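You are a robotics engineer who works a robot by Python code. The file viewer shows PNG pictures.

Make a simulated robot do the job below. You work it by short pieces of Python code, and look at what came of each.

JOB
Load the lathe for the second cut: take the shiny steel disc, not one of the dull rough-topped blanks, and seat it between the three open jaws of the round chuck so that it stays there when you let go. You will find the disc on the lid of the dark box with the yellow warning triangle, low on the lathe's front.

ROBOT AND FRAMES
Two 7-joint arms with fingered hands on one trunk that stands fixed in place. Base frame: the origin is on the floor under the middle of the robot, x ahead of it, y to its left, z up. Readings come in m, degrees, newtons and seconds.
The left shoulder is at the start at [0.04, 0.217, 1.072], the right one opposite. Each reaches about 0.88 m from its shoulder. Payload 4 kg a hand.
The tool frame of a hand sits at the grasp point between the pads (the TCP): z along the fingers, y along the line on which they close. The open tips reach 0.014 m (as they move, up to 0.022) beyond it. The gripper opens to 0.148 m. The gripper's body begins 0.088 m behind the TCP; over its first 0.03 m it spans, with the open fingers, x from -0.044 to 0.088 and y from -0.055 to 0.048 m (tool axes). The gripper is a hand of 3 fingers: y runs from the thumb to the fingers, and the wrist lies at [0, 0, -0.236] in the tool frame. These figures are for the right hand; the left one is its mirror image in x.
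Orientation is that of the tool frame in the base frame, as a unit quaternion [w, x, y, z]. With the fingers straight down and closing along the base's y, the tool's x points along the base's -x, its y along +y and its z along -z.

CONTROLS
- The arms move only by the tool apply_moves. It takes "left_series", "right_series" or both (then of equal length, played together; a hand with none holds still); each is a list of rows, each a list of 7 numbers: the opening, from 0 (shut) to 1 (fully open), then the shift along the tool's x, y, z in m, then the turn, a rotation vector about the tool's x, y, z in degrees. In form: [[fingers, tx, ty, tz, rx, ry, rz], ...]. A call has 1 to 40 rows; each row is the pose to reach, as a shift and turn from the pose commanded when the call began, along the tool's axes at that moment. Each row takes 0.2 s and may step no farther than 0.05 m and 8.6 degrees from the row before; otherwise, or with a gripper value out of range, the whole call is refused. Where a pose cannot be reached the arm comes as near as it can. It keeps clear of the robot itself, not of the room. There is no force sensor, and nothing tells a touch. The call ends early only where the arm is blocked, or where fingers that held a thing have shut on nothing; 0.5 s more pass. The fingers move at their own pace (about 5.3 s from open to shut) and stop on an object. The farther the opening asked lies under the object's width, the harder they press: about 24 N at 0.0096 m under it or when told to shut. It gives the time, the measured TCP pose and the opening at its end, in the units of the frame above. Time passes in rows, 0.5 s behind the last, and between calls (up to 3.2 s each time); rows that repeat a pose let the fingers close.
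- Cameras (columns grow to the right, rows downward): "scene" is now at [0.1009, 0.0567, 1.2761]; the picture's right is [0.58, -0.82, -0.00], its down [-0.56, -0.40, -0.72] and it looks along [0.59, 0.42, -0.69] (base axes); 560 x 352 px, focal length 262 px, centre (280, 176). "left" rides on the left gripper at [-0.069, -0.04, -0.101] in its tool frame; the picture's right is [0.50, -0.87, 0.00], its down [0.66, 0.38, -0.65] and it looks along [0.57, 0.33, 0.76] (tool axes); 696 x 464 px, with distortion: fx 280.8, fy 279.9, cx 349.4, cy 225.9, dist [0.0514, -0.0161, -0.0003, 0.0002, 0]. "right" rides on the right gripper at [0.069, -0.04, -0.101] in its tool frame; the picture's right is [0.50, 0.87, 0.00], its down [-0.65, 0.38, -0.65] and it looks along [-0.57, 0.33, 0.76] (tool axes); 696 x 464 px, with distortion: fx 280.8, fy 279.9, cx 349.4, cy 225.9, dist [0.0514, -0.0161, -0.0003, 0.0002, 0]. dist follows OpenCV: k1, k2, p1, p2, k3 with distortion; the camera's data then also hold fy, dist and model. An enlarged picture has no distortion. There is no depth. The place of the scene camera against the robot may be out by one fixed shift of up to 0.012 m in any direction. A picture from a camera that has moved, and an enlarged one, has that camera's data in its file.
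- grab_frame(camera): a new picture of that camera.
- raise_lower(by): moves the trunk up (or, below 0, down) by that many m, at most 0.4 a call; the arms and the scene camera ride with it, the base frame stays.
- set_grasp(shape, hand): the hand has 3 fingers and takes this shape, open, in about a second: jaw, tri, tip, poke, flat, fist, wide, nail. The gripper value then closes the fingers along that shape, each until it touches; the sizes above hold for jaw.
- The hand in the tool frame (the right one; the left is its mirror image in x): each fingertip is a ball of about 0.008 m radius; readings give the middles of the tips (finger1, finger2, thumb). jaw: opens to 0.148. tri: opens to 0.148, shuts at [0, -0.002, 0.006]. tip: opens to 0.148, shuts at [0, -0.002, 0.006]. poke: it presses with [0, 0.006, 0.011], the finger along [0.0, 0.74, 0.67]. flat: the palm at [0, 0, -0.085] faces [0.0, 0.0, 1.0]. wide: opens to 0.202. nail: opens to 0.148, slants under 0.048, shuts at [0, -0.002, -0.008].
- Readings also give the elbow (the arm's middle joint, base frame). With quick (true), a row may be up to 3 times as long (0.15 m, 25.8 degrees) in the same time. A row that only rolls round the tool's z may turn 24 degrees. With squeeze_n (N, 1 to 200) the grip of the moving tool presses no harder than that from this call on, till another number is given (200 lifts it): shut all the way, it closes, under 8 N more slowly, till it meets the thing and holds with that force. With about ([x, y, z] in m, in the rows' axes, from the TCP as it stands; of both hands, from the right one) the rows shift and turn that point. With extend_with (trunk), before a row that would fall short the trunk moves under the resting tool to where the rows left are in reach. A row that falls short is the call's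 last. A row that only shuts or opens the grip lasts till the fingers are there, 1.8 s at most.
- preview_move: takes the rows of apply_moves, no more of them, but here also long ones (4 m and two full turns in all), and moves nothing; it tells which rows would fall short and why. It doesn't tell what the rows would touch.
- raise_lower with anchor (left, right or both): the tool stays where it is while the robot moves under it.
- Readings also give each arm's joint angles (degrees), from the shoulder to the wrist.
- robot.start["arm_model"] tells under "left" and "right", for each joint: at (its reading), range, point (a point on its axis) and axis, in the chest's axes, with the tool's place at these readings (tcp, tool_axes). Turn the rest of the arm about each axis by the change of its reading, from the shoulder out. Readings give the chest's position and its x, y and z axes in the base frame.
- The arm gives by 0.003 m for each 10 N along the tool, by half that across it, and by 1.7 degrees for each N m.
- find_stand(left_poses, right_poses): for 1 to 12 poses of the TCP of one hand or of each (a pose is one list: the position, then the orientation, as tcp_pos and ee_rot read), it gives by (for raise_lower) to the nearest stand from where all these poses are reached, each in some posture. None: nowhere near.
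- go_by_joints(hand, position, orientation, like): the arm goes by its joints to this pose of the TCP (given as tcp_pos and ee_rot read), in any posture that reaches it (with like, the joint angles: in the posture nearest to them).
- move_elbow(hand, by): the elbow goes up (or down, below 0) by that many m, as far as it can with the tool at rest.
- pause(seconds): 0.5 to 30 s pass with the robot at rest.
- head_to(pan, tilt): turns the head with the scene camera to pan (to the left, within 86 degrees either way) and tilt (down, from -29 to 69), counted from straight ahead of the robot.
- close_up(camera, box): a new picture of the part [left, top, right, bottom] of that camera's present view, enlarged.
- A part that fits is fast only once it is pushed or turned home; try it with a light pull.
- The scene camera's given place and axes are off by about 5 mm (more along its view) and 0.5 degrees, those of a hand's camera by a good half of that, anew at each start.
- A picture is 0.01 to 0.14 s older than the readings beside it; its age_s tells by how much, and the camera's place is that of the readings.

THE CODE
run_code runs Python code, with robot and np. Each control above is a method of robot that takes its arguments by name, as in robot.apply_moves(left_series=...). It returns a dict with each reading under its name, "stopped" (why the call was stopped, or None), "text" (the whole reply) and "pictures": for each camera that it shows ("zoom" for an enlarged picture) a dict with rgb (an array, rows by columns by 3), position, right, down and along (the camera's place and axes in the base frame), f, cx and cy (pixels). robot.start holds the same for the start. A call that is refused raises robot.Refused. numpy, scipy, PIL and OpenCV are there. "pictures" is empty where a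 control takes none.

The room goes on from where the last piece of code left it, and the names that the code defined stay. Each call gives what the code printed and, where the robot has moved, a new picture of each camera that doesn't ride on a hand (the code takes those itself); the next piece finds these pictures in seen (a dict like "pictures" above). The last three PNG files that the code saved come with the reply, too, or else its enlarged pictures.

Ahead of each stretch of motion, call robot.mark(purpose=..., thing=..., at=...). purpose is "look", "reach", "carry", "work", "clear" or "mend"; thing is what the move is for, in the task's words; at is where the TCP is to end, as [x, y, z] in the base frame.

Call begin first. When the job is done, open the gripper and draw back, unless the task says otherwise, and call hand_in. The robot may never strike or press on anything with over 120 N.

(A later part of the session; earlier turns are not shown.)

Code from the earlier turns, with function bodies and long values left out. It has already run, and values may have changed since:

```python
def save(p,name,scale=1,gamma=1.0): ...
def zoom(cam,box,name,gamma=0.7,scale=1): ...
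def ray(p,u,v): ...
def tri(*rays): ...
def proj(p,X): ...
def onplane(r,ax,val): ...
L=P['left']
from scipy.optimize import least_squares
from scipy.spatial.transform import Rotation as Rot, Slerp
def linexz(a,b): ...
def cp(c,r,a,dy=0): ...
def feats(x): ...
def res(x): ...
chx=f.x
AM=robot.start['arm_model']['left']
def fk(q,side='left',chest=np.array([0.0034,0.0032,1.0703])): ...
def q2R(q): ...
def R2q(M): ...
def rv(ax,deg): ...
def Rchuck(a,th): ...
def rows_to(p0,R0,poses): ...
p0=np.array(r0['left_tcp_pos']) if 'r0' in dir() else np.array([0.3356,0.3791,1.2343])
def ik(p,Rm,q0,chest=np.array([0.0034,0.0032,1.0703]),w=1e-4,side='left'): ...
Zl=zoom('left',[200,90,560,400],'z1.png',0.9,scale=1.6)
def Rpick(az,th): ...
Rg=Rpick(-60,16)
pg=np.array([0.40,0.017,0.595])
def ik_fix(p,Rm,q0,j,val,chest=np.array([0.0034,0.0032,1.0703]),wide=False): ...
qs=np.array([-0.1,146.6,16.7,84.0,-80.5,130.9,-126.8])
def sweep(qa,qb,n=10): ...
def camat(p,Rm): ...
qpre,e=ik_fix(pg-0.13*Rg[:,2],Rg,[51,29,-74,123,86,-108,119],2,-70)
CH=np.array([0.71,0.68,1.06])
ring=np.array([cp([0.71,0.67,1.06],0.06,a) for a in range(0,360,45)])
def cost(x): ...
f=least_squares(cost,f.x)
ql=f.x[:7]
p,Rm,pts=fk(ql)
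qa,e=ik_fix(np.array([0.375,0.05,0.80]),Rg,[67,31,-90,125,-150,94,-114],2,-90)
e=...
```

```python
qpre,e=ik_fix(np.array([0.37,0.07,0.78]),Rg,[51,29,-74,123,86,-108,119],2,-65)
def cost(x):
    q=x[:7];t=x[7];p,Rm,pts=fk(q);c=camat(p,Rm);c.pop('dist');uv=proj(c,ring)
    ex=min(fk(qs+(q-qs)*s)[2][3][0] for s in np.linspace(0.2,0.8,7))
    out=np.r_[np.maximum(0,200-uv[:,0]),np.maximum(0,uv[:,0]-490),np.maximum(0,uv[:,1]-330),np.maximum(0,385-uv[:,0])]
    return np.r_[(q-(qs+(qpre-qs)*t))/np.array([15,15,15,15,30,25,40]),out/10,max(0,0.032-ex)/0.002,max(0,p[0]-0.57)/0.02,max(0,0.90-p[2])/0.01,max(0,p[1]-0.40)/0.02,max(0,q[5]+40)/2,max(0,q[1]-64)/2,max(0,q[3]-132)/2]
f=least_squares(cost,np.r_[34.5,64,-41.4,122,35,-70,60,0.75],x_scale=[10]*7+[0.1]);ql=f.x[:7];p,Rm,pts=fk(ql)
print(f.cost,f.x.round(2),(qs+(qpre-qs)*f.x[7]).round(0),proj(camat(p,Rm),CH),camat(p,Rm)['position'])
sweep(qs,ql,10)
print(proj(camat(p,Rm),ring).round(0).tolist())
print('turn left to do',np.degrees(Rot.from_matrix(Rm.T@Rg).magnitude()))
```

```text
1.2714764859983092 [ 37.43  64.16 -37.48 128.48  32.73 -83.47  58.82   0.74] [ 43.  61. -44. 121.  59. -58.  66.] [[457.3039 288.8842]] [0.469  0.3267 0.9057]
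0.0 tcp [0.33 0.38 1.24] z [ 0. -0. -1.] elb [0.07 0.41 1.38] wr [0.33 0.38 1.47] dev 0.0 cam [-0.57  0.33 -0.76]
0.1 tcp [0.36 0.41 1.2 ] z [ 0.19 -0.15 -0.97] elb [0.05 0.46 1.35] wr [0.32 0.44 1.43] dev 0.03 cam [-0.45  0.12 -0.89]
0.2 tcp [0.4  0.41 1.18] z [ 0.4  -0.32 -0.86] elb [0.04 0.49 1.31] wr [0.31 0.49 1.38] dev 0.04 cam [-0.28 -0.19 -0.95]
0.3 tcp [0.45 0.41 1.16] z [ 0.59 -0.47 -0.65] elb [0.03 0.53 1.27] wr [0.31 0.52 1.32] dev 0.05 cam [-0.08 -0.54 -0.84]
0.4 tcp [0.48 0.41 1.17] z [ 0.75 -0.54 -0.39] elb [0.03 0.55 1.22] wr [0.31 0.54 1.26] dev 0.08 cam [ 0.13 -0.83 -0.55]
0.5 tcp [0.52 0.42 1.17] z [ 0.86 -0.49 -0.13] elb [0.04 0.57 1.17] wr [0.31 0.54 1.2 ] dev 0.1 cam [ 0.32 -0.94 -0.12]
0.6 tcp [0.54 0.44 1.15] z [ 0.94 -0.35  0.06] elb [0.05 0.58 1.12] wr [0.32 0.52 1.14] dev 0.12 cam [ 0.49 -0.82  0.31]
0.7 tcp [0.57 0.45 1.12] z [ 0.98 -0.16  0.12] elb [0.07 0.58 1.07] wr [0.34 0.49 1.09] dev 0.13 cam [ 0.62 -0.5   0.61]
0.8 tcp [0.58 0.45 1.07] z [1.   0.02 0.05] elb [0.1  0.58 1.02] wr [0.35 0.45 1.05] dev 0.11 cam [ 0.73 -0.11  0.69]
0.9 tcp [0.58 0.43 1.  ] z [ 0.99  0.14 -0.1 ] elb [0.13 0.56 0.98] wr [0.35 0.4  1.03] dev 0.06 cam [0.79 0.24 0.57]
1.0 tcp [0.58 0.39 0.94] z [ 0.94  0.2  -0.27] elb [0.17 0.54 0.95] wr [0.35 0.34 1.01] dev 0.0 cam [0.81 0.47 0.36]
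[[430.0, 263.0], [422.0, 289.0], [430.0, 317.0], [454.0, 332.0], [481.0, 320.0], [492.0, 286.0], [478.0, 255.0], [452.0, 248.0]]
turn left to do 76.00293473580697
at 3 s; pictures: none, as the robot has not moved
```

```python
def headcam(pan,tilt):
    a,t=np.radians([pan,tilt]);al=np.array([np.cos(a)*np.cos(t),np.sin(a)*np.cos(t),-np.sin(t)]);ri=np.array([np.sin(a),-np.cos(a),0])
    return dict(position=np.array([0.025+0.096*np.cos(a),0.003+0.096*np.sin(a),1.282]),along=al,right=ri,down=np.cross(al,ri),f=262.2,cx=280,cy=176)
print(proj(headcam(28,40),np.array([[0.71,0.66,1.13],[0.365,0.017,0.575],[0.4,-0.02,0.58]])))
plook,Rlook,_=fk(ql)
robot.mark(purpose="look",thing="round chuck",at=list(map(float,p0)))
robot.head_to(pan=28,tilt=40)
robot.mark(purpose="reach",thing="shiny steel disc",at=list(map(float,pg)))
r=robot.go_by_joints(hand='left',position=list(map(float,plook)),orientation=R2q(Rlook),like=list(map(float,ql)))
print(r['text']);last=r
S3=robot.grab_frame(camera='scene')['pictures']['scene'];save(S3,'scene.png',2,0.6)
L3=robot.grab_frame(camera='left')['pictures']['left'];save(L3,'left.png',1.6,0.8)
R3=robot.grab_frame(camera='right')['pictures']['right'];save(R3,'right.png',1.6,0.8)
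st3=r
```

```text
[[186.3492  27.8711]
 [342.6895 348.8847]
 [362.6324 341.6276]]
clock: 6.8
left_tcp_pos: [0.4409, 0.4159, 1.1635]
left_ee_rot: [0.214, -0.28, 0.881, -0.315]
left_opening: 0.1481
left_shape: jaw
left_fingertips: [[-0.0708, 0.041, 0.0054], [0.0709, 0.0411, 0.0066], [0.0002, -0.0813, 0.006]]
left_joint angles: [10.6, 124.1, 0.9, 96.6, -49.0, 70.6, -73.5]
left_elbow: [0.0308, 0.5202, 1.2789]
right_tcp_pos: [0.4493, 0.062, 1.2461]
right_ee_rot: [0.0, -0.001, 1.0, -0.001]
right_opening: 0.1479
right_shape: jaw
right_fingertips: [[0.071, 0.0414, 0.0066], [-0.071, 0.0418, 0.0064], [-0.0003, -0.0816, 0.0057]]
right_joint angles: [141.5, -15.5, -118.3, 26.5, -102.2, 161.2, 62.4]
right_elbow: [0.2653, -0.0942, 1.334]
trunk travel left (down, up): [-0.241, 0.265]
chest position: [0.0035, 0.0034, 1.0701]
chest axes: [[1.0, 0.0001, -0.0033], [-0.0001, 1.0, -0.0022], [0.0033, 0.0022, 1.0]]
head pan, tilt: [28.1, 39.9]
stopped (left hand): the arm was blocked; the commanded pose is now the measured one
at 7 s; pictures: scene, scene.png, left.png, right.png
```

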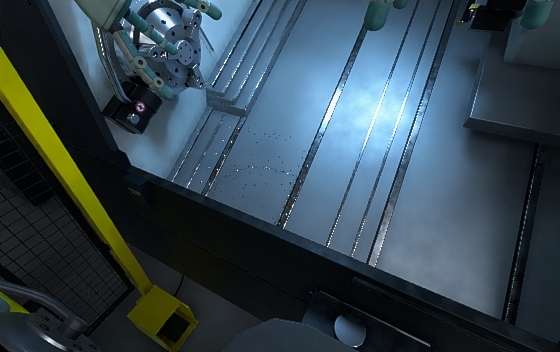

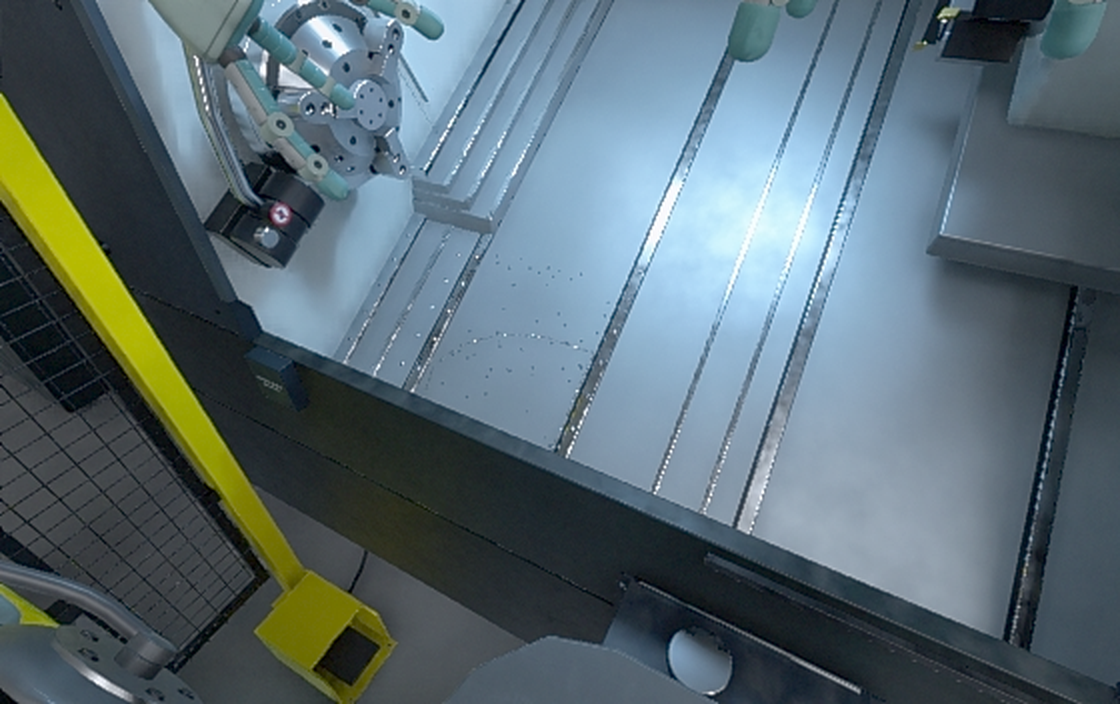

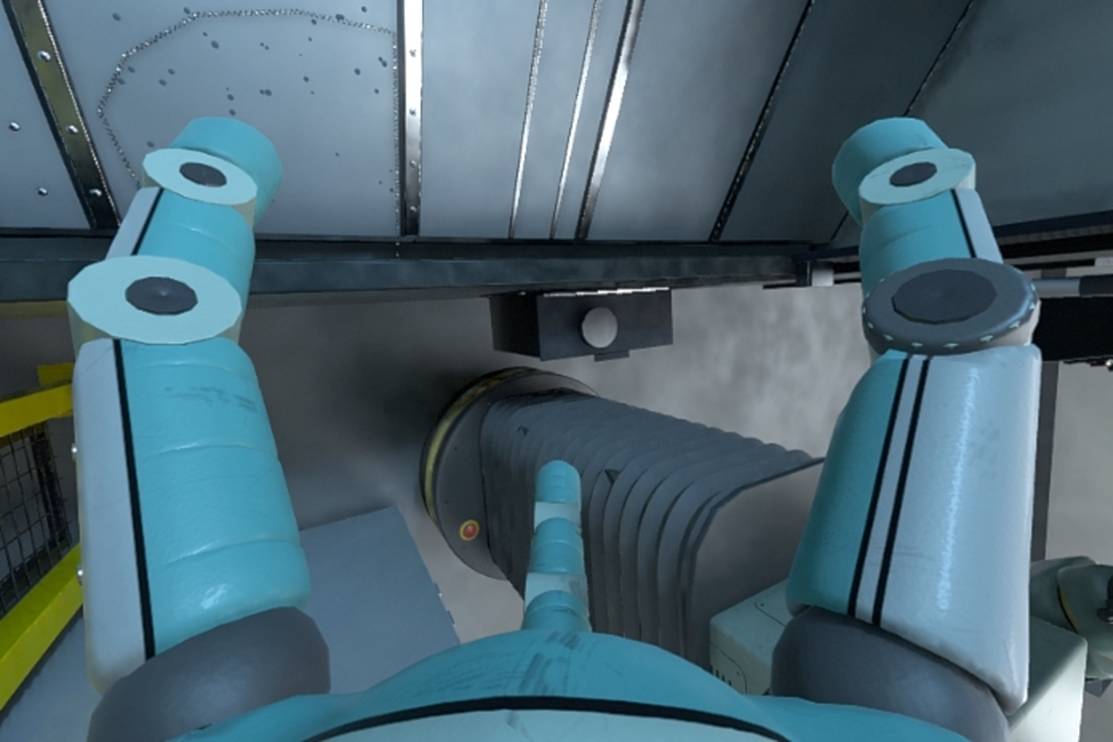

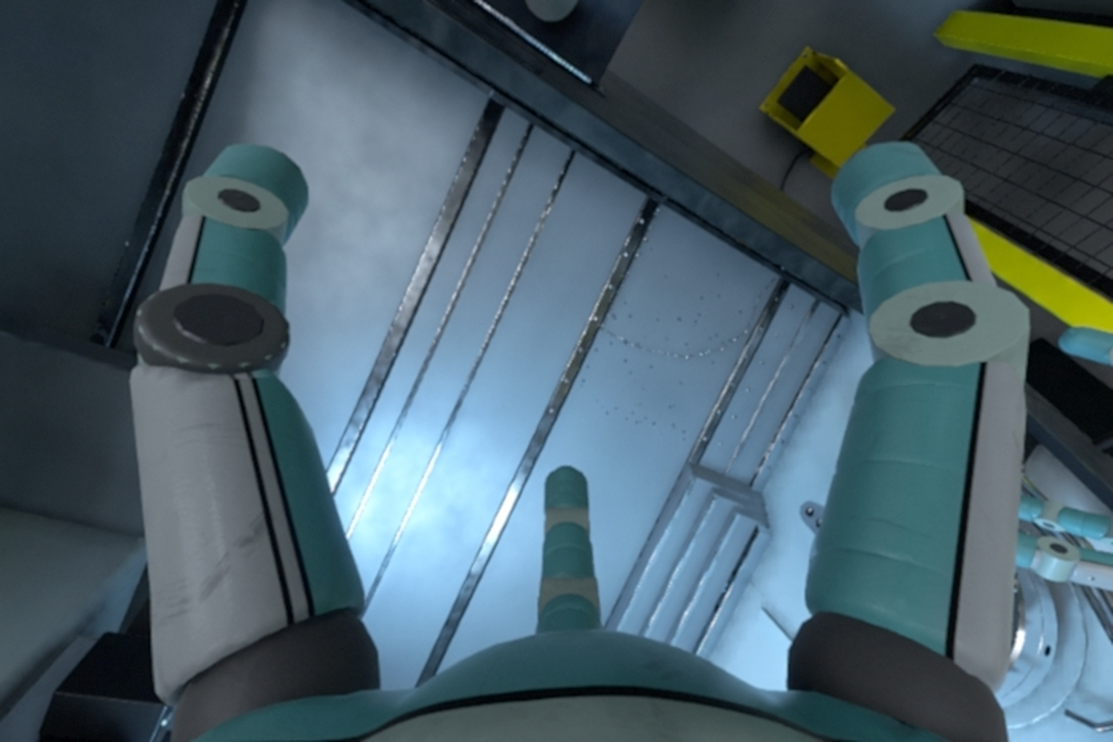

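```python
Z3d=zoom('left',[295,160,435,253],'z1.png',0.6,scale=1.6)
Z3s=zoom('scene',[303,294,396,352],'z2.png',0.5,scale=2)
robot.mark(purpose="mend",thing="left elbow and the post beside it",at=last['left_tcp_pos'])
r=robot.head_to(pan=86,tilt=15)
S4=robot.grab_frame(camera='scene')['pictures']['scene'];save(S4,'scene.png',2,0.7)
print({k:v for k,v in S4.items() if k!='rgb'})
```

```text
z1.png (460, 696, 3) {'position': array([0.4503, 0.4777, 1.2754]), 'right': array([-0.0637, -0.872 ,  0.4852]), 'down': array([-0.9904,  0.115 ,  0.0767]), 'along': array([-0.1227, -0.4757, -0.871 ]), 'f': 1387.4, 'cx': 271.8, 'cy': 325.5, 'age_s': 0.118}
z2.png (352, 560, 3) {'position': array([0.1099, 0.0485, 1.2815]), 'right': array([ 0.4706, -0.8823,  0.0004]), 'down': array([-0.5689, -0.3037, -0.7643]), 'along': array([ 0.6745,  0.3595, -0.6449]), 'f': 1579.1, 'cx': -138.5, 'cy': -707.8, 'age_s': 0.117}
{'position': array([0.0323, 0.1114, 1.327 ]), 'right': array([ 0.9975, -0.0705, -0.0034]), 'down': array([-0.0216, -0.2604, -0.9653]), 'along': array([ 0.0672,  0.9629, -0.2613]), 'f': 262.2, 'cx': 280.0, 'cy': 176.0, 'age_s': 0.127}
at 8 s; pictures: scene, z1.png, z2.png, scene.png
```

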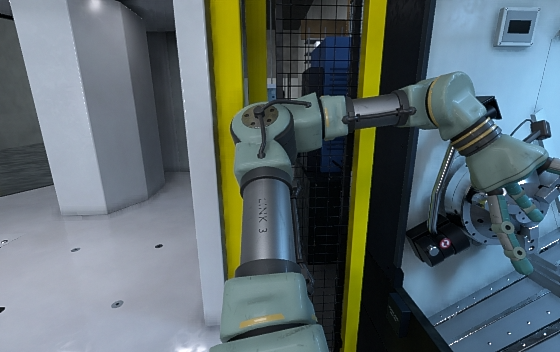

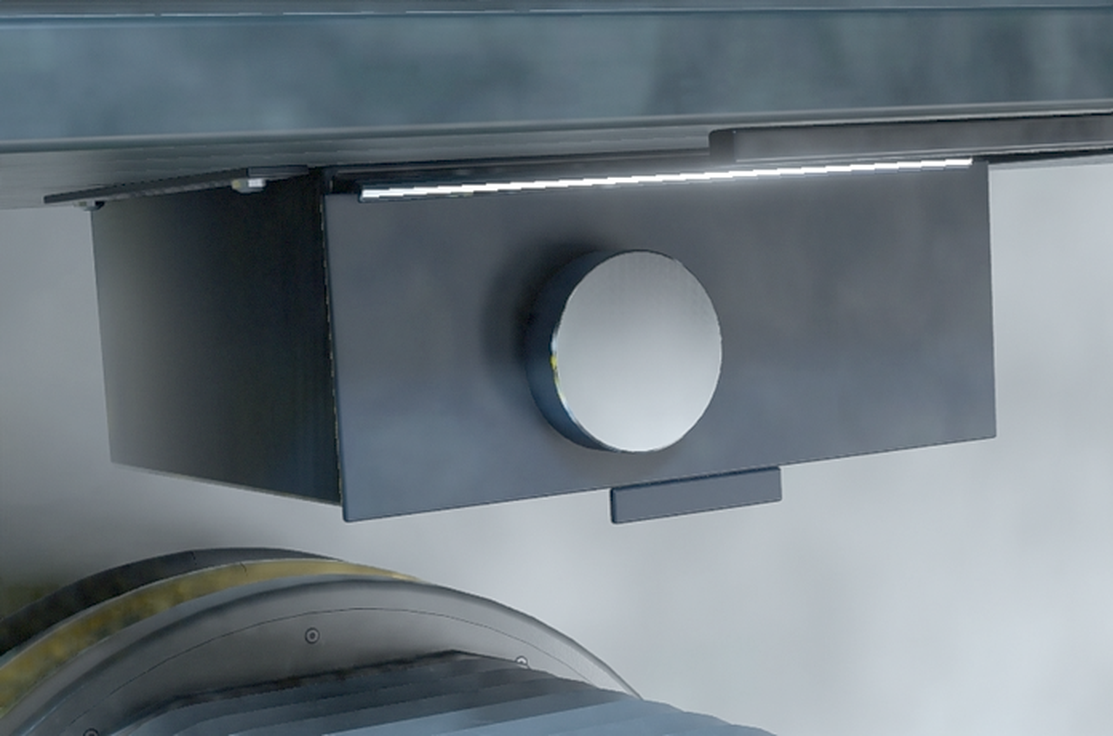

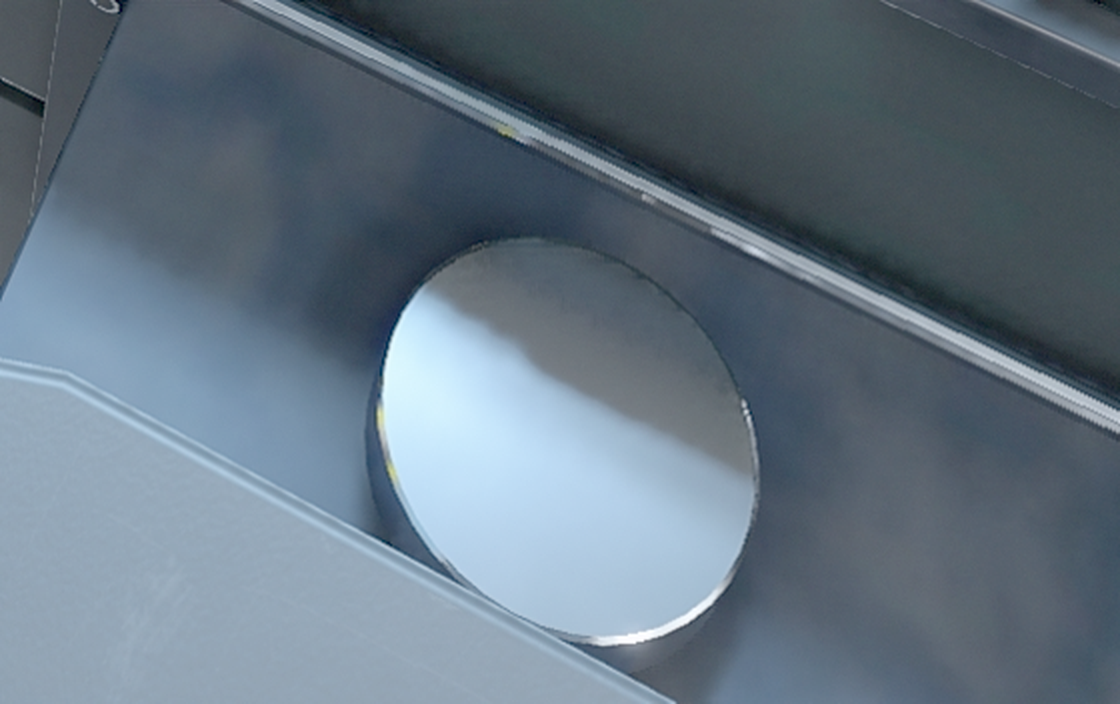

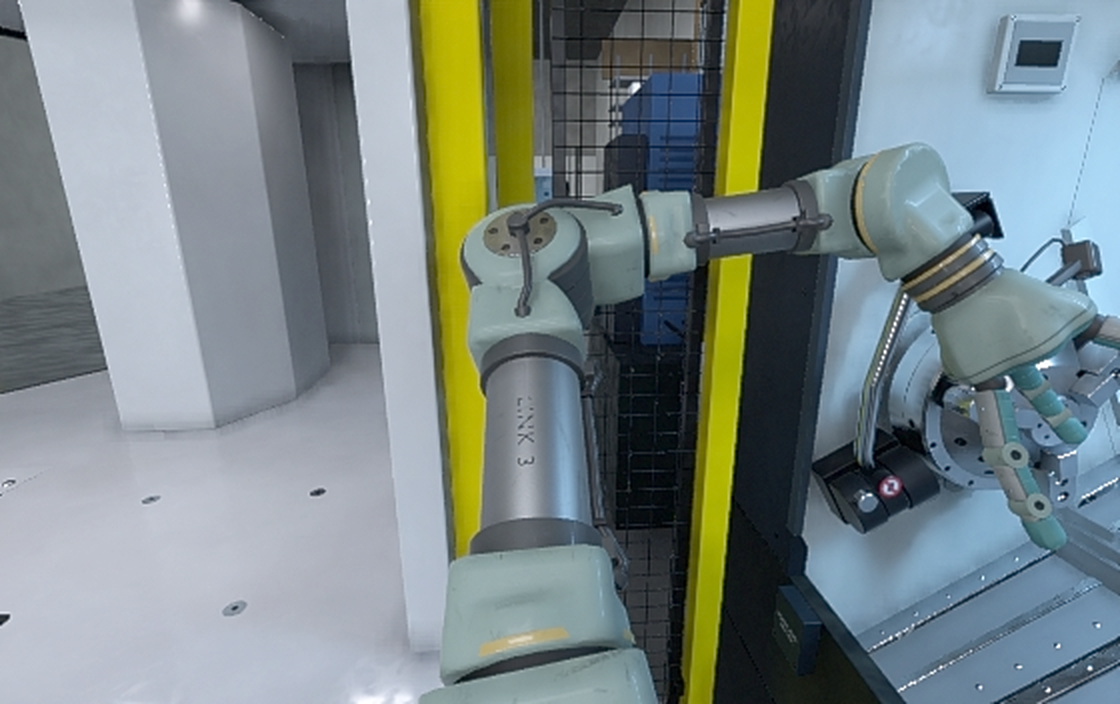

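```python
def linexy(a,b):
    (o1,d1),(o2,d2)=a,b
    t=np.linalg.solve(np.array([[d1[0],-d2[0]],[d1[1],-d2[1]]]),[o2[0]-o1[0],o2[1]-o1[1]])
    return (o1+t[0]*d1)[:2]
print('front near corner',linexy(ray(Zl,490/1.6,430/1.6),ray(S4,482/2,150/2)))
print('back near corner',linexy(ray(Zl,512/1.6,440/1.6),ray(S4,425/2,150/2)))
print('white',linexy(ray(Zl,533/1.6,450/1.6),ray(S4,415/2,150/2)),linexy(ray(Zl,555/1.6,450/1.6),ray(S4,360/2,150/2)))
print('screw',tri(ray(Zl,571/1.6,553/1.6),ray(S4,318/2,492/2)),tri(ray(Zl,644/1.6,634/1.6),ray(S4,234/2,608/2)))
print('white base',tri(ray(Zl,553/1.6,440/1.6),ray(S4,410/2,650/2)))
print(proj(S4,np.array(last['left_elbow']))*2)
Z4=zoom('scene',[180,60,400,198],'z1.png',0.7,scale=2)
Z4c=zoom('scene',[410,160,560,260],'z2.png',0.8,scale=2)
```

```text
front near corner [0.0011 0.5707]
back near corner [-0.045   0.5728]
white [-0.0495  0.5535] [-0.0899  0.5483]
screw (array([-0.1565,  0.5752,  1.0281]), [0.0387, 0.0387]) (array([-0.2261,  0.5203,  1.0209]), [0.0265, 0.0265])
white base (array([-0.0883,  0.5491,  0.902 ]), [0.0009, 0.0009])
[[521.0632 274.537 ]]
z1.png (352, 560, 3) {'position': array([0.0323, 0.1114, 1.327 ]), 'right': array([ 0.9975, -0.0705, -0.0034]), 'down': array([-0.0216, -0.2604, -0.9653]), 'along': array([ 0.0672,  0.9629, -0.2613]), 'f': 667.5, 'cx': 254.5, 'cy': 295.6, 'age_s': 0.127}
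z2.png (352, 560, 3) {'position': array([0.0323, 0.1114, 1.327 ]), 'right': array([ 0.9975, -0.0705, -0.0034]), 'down': array([-0.0216, -0.2604, -0.9653]), 'along': array([ 0.0672,  0.9629, -0.2613]), 'f': 923.1, 'cx': -425.6, 'cy': 56.3, 'age_s': 0.127}
at 8 s; pictures: z1.png, z2.png
```

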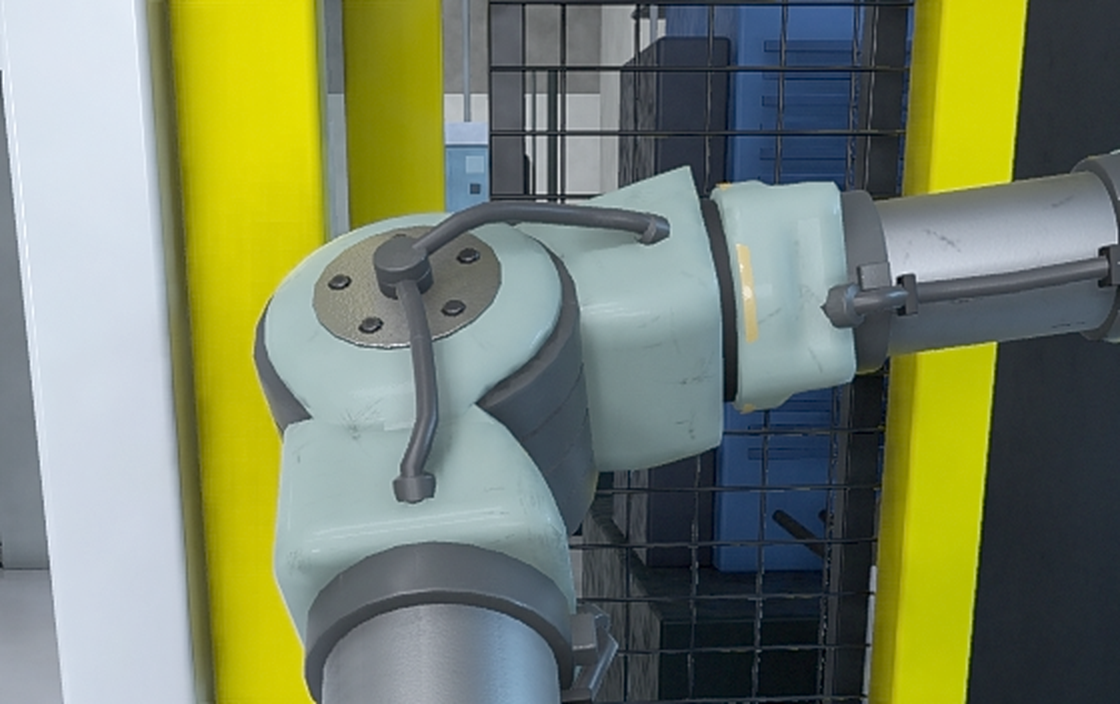

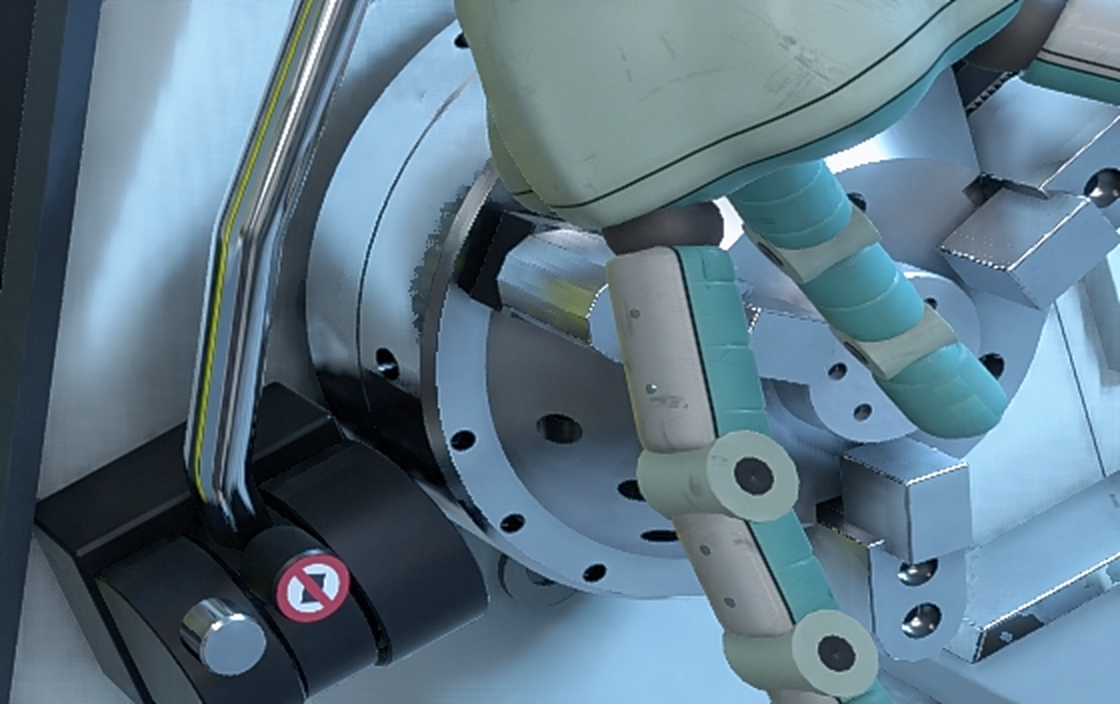

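```python
qn=np.array(last['left_joint angles'])
def frames(q,chest=np.array([0.0034,0.0032,1.0703])):
    A=AM;Rm=np.eye(3);t=np.zeros(3);out=[];C=np.array(robot.start['chest axes']).T
    for i in range(7):
        p=np.array(A['point'][i]);a=np.array(A['axis'][i]);a=a/np.linalg.norm(a)
        out.append((C@(Rm@p+t)+chest,C@Rm@a))
        Ri=Rot.from_rotvec(a*np.radians(q[i]-A['at'][i])).as_matrix();t=t+Rm@(p-Ri@p);Rm=Rm@Ri
    return out
ang=np.linspace(0,2*np.pi,36,endpoint=False)
def cyl(p,a,r,hs):
    u=np.cross(a,[0.3,0.5,0.81]);u/=np.linalg.norm(u);v=np.cross(a,u)
    return np.concatenate([p+a*h+r*(np.outer(np.cos(ang),u)+np.outer(np.sin(ang),v)) for h in hs])
def boxd(X,l,h):
    d=np.maximum(np.array(l)-X,X-np.array(h));return (np.linalg.norm(np.maximum(d,0),axis=1)+np.minimum(d.max(1),0)).min()
def clr(q):
    F=frames(q);X=cyl(F[3][0],F[3][1],0.049,np.linspace(-0.045,0.045,5))
    U=cyl(F[1][0],-F[2][1],0.037,np.linspace(0.15,0.32,6))
    X=np.r_[X,U]
    return min(boxd(X,[-0.1,0.571,0],[0.001,0.9,2]),boxd(X,[-0.5,0.32,0],[-0.005,0.9,0.905]))
print(fk(qn)[2][3],fk(qn)[0],clr(qn))
print([(round(t,2),round(clr(qs+(ql-qs)*t),4)) for t in np.arange(0.2,0.42,0.03)])
for uv in [(745,362),(570,410),(540,415),(415,460)]: print(onplane(ray(L,uv[0]/1.6,uv[1]/1.6),2,0.902))
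def cost(q):
    p,Rm,pts=fk(q);c=camat(p,Rm);c.pop('dist');uv=proj(c,ring)
    out=np.r_[np.maximum(0,uv[:,0]-490),np.maximum(0,uv[:,1]-330),np.maximum(0,385-uv[:,0])]
    return np.r_[(q-np.array([20,54,-20,122,25,-75,50]))/np.array([1,2,3,8,30,25,40]),out/10,max(0,p[0]-0.58)/0.02,max(0,0.90-p[2])/0.01,max(0,p[1]-0.42)/0.02]
qb=least_squares(cost,[20,54,-20,122,25,-75,50]).x;print(qb.round(1),proj(camat(*fk(qb)[:2]),ring).round(0).tolist())
qa=qn+(qb-qn)*0.14;qa[:3]=[-14,114,14];print(qa.round(1))
for a,b in ((qn,qa),(qa,qb)):
    sweep(a,b,8);print([round(clr(a+(b-a)*t),4) for t in np.linspace(0,1,13)])
```

```text
[0.0318 0.5198 1.2783] [0.4369 0.4137 1.1648] 0.0004072991850522234
[(np.float64(0.2), np.float64(0.021)), (np.float64(0.23), np.float64(0.0114)), (np.float64(0.26), np.float64(0.0041)), (np.float64(0.29), np.float64(-0.0011)), (np.float64(0.32), np.float64(-0.0058)), (np.float64(0.35), np.float64(-0.0067)), (np.float64(0.38), np.float64(-0.0094)), (np.float64(0.41), np.float64(-0.0094))]
[-0.0389  0.3247  0.902 ]
[-0.0059  0.5604  0.902 ]
[0.0064 0.6024 0.902 ]
[0.0164 0.8252 0.902 ]
[ 20.   54.  -20.  123.1  20.1 -77.2  48.6] [[394.0, 261.0], [386.0, 288.0], [393.0, 315.0], [413.0, 331.0], [437.0, 321.0], [447.0, 289.0], [436.0, 258.0], [413.0, 248.0]]
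[-14.  114.   14.  100.3 -39.3  49.9 -56.4]
0.0 tcp [0.44 0.41 1.16] z [ 0.56 -0.43 -0.71] elb [0.03 0.52 1.28] wr [0.31 0.52 1.33] dev 0.0 cam [-0.12 -0.47 -0.88]
0.12 tcp [0.45 0.41 1.15] z [ 0.55 -0.46 -0.7 ] elb [0.04 0.52 1.27] wr [0.32 0.51 1.32] dev 0.0 cam [-0.13 -0.51 -0.86]
0.25 tcp [0.46 0.4  1.14] z [ 0.54 -0.48 -0.68] elb [0.05 0.53 1.27] wr [0.33 0.51 1.3 ] dev 0.0 cam [-0.14 -0.55 -0.83]
0.38 tcp [0.47 0.39 1.13] z [ 0.54 -0.51 -0.67] elb [0.07 0.53 1.26] wr [0.34 0.51 1.29] dev 0.01 cam [-0.14 -0.59 -0.8 ]
0.5 tcp [0.48 0.38 1.12] z [ 0.54 -0.53 -0.65] elb [0.08 0.54 1.25] wr [0.35 0.51 1.27] dev 0.01 cam [-0.15 -0.63 -0.77]
0.62 tcp [0.49 0.38 1.1 ] z [ 0.54 -0.56 -0.64] elb [0.08 0.54 1.24] wr [0.36 0.51 1.25] dev 0.01 cam [-0.15 -0.67 -0.74]
0.75 tcp [0.5  0.37 1.09] z [ 0.54 -0.58 -0.62] elb [0.09 0.54 1.23] wr [0.37 0.5  1.24] dev 0.0 cam [-0.15 -0.7  -0.7 ]
0.88 tcp [0.5  0.36 1.08] z [ 0.54 -0.59 -0.6 ] elb [0.1  0.55 1.22] wr [0.38 0.5  1.22] dev 0.0 cam [-0.14 -0.74 -0.66]
1.0 tcp [0.51 0.36 1.07] z [ 0.54 -0.61 -0.58] elb [0.11 0.55 1.21] wr [0.38 0.5  1.2 ] dev 0.0 cam [-0.14 -0.78 -0.62]
[np.float64(0.0004), np.float64(0.0044), np.float64(0.0088), np.float64(0.0147), np.float64(0.0201), np.float64(0.0258), np.float64(0.0314), np.float64(0.0365), np.float64(0.0412), np.float64(0.0456), np.float64(0.0497), np.float64(0.0535), np.float64(0.0569)]
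0.0 tcp [0.51 0.36 1.07] z [ 0.54 -0.61 -0.58] elb [0.11 0.55 1.21] wr [0.38 0.5  1.2 ] dev 0.0 cam [-0.14 -0.78 -0.62]
0.12 tcp [0.53 0.38 1.07] z [ 0.72 -0.59 -0.37] elb [0.09 0.57 1.17] wr [0.36 0.52 1.16] dev 0.03 cam [ 0.1  -0.93 -0.37]
0.25 tcp [0.55 0.41 1.08] z [ 0.85 -0.5  -0.17] elb [0.08 0.58 1.13] wr [0.35 0.53 1.12] dev 0.06 cam [ 0.32 -0.95 -0.05]
0.38 tcp [0.56 0.44 1.07] z [ 0.94 -0.35 -0.02] elb [0.07 0.58 1.08] wr [0.34 0.52 1.08] dev 0.09 cam [ 0.51 -0.83  0.27]
0.5 tcp [0.57 0.46 1.06] z [ 0.98 -0.18  0.06] elb [0.07 0.58 1.03] wr [0.34 0.51 1.04] dev 0.1 cam [ 0.64 -0.58  0.52]
0.62 tcp [0.58 0.48 1.03] z [ 1.   -0.    0.07] elb [0.08 0.57 0.99] wr [0.34 0.48 1.01] dev 0.1 cam [ 0.71 -0.27  0.66]
0.75 tcp [0.58 0.48 0.98] z [0.99 0.14 0.01] elb [0.1  0.56 0.94] wr [0.35 0.44 0.98] dev 0.08 cam [0.75 0.06 0.66]
0.88 tcp [0.58 0.46 0.94] z [ 0.97  0.24 -0.1 ] elb [0.12 0.53 0.9 ] wr [0.36 0.4  0.96] dev 0.05 cam [0.76 0.33 0.57]
1.0 tcp [0.58 0.42 0.9 ] z [ 0.93  0.28 -0.22] elb [0.14 0.51 0.87] wr [0.36 0.35 0.96] dev 0.0 cam [0.75 0.53 0.4 ]
[np.float64(0.0569), np.float64(0.0433), np.float64(0.0329), np.float64(0.0256), np.float64(0.0212), np.float64(0.0201), np.float64(0.0222), np.float64(0.0271), np.float64(0.0353), np.float64(0.0467), np.float64(0.0484), np.float64(0.055), np.float64(0.0623)]
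at 8 s; pictures: none, as the robot has not moved
```

```python
def pose(r): return np.array(r['left_tcp_pos']),q2R(r['left_ee_rot'])
def show(r): print({k:r[k] for k in('stopped','left_tcp_pos','left_ee_rot','left_opening','left_fingertips','left_joint angles','left_elbow','chest position')})
off=pose(last)[0]-fk(qn)[0];print(off)
def goq(q):
    p,Rm,_=fk(q)
    r=robot.go_by_joints(hand='left',position=list(map(float,p+off)),orientation=R2q(Rm),like=list(map(float,q)));show(r);return r
robot.mark(purpose="mend",thing="left elbow, away from the post",at=list(map(float,fk(qa)[0]+off)))
last=goq(qa)
qn=np.array(last['left_joint angles']);cl=[round(float(clr(qn+(qb-qn)*t)),4) for t in np.linspace(0,1,13)];print(cl)
if not last['stopped'] and min(cl)>0.017:
    robot.mark(purpose="reach",thing="shiny steel disc",at=list(map(float,pg)))
    last=goq(qb)
st5=last
L5=robot.grab_frame(camera='left')['pictures']['left'];save(L5,'left.png',1.6,0.8)
S5=robot.grab_frame(camera='scene')['pictures']['scene'];save(S5,'scene.png',2,0.7)
```

```text
[ 0.004   0.0022 -0.0013]
{'stopped': None, 'left_tcp_pos': [0.5137, 0.3616, 1.0624], 'left_ee_rot': [0.124, -0.388, 0.799, -0.442], 'left_opening': 0.1481, 'left_fingertips': [[-0.0708, 0.041, 0.0054], [0.0709, 0.0411, 0.0066], [0.0002, -0.0813, 0.006]], 'left_joint angles': [-14.4, 114.1, 14.4, 99.8, -39.2, 50.3, -56.7], 'left_elbow': [0.1043, 0.5466, 1.2141], 'chest position': [0.003, 0.0021, 1.07]}
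[0.058, 0.0442, 0.0335, 0.026, 0.0214, 0.0201, 0.022, 0.0269, 0.0351, 0.0464, 0.0482, 0.0549, 0.0623]
{'stopped': None, 'left_tcp_pos': [0.5856, 0.423, 0.9033], 'left_ee_rot': [0.217, 0.626, 0.466, 0.586], 'left_opening': 0.1481, 'left_fingertips': [[-0.0708, 0.041, 0.0054], [0.0709, 0.0411, 0.0066], [0.0002, -0.0813, 0.006]], 'left_joint angles': [29.9, 63.7, -37.3, 123.0, 18.4, -77.5, 63.3], 'left_elbow': [0.1495, 0.537, 0.9265], 'chest position': [0.003, 0.0018, 1.0703]}
at 15 s; pictures: scene, left.png, scene.png
```

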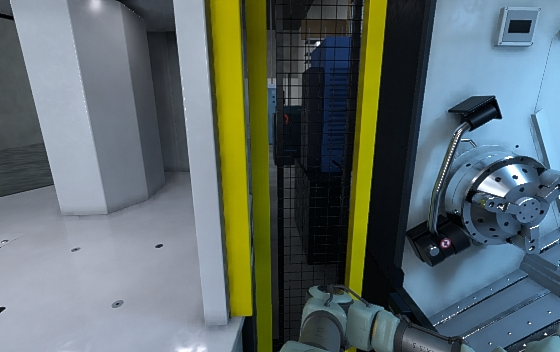

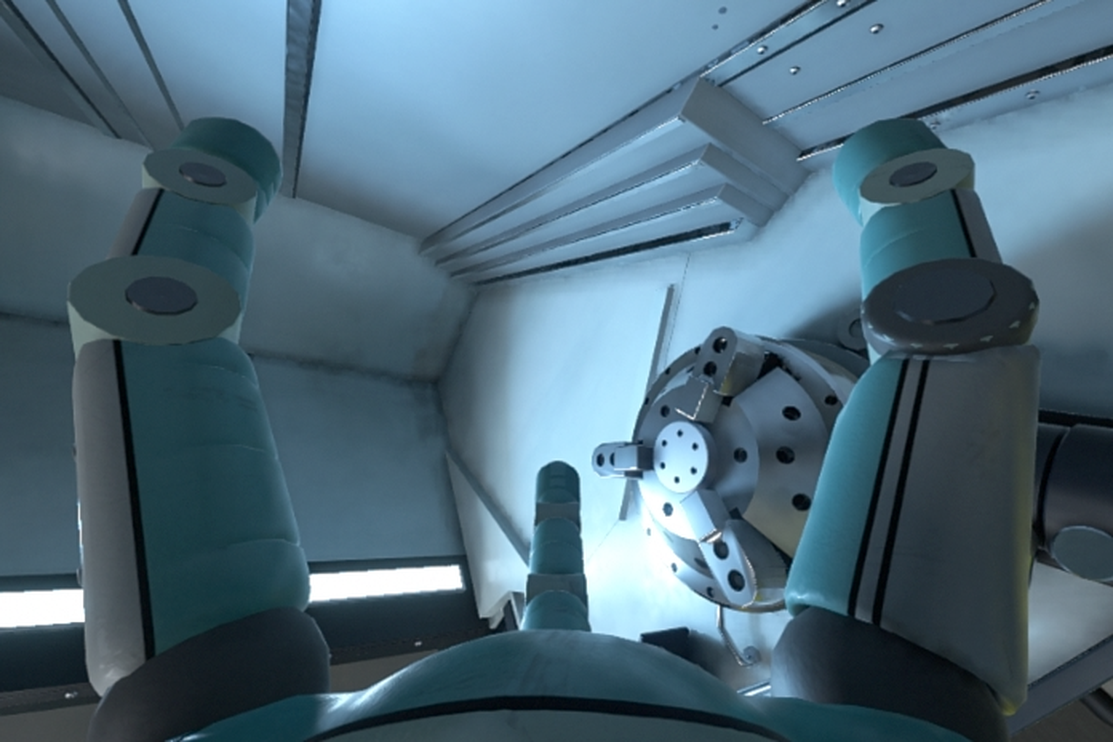

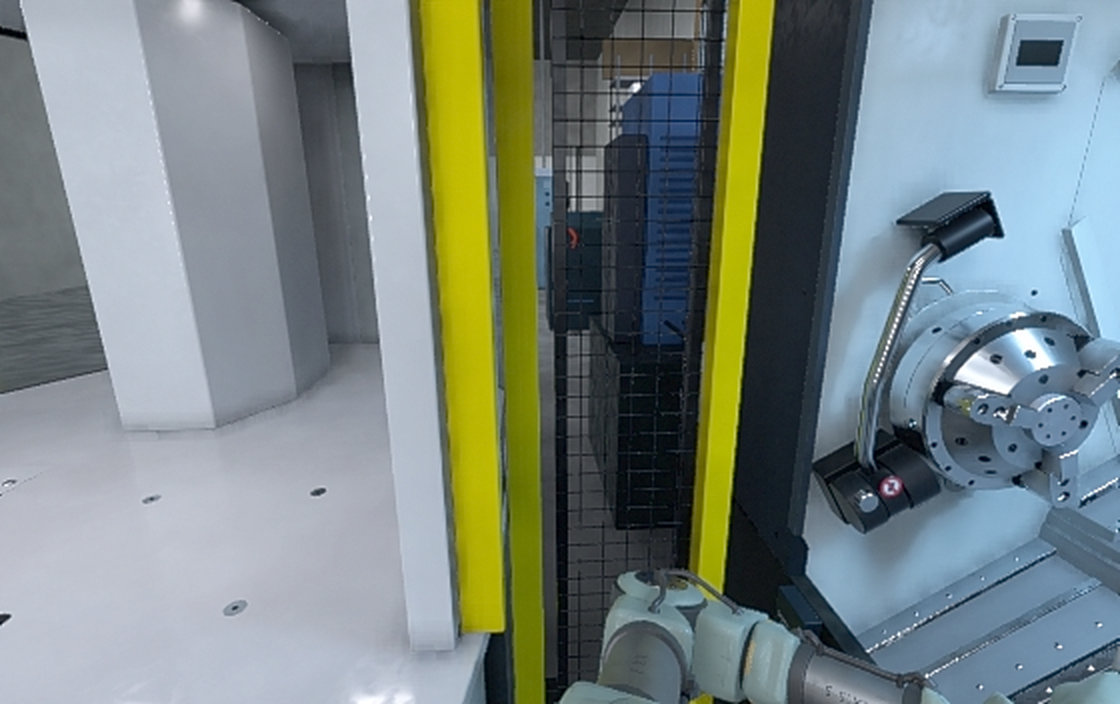

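```python
Z5l=zoom('left',[340,200,560,380],'z1.png',0.8,scale=1.6)
Z5l2=zoom('left',[355,238,510,341],'z2.png',0.8,scale=1.6)
Z5s=robot.close_up(camera='scene',box=[467,180,560,238])['pictures']['zoom']
robot.mark(purpose="look",thing="round chuck and shiny steel disc",at=last['left_tcp_pos'])
last=robot.head_to(pan=28,tilt=40)
S6=robot.grab_frame(camera='scene')['pictures']['scene']
Z6c=zoom('scene',[135,22,228,80],'z3.png',0.8,scale=2)
```

```text
z1.png (460, 696, 3) {'position': array([0.4853, 0.3571, 0.8573]), 'right': array([-0.3481,  0.8262, -0.443 ]), 'down': array([-0.565 ,  0.1922,  0.8024]), 'along': array([0.7481, 0.5296, 0.3999]), 'f': 723.1, 'cx': 95.1, 'cy': 66.7, 'age_s': 0.11}
z2.png (460, 696, 3) {'position': array([0.4853, 0.3571, 0.8573]), 'right': array([-0.3481,  0.8262, -0.443 ]), 'down': array([-0.565 ,  0.1922,  0.8024]), 'along': array([0.7481, 0.5296, 0.3999]), 'f': 1258.4, 'cx': -19.0, 'cy': -53.8, 'age_s': 0.11}
z3.png (352, 560, 3) {'position': array([0.1102, 0.0485, 1.2804]), 'right': array([ 0.4696, -0.8829,  0.0004]), 'down': array([-0.571 , -0.304 , -0.7626]), 'along': array([ 0.6734,  0.3579, -0.6469]), 'f': 1579.1, 'cx': 873.1, 'cy': 928.7, 'age_s': 0.119}
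at 16 s; pictures: scene, z1.png, z2.png, z3.png
```

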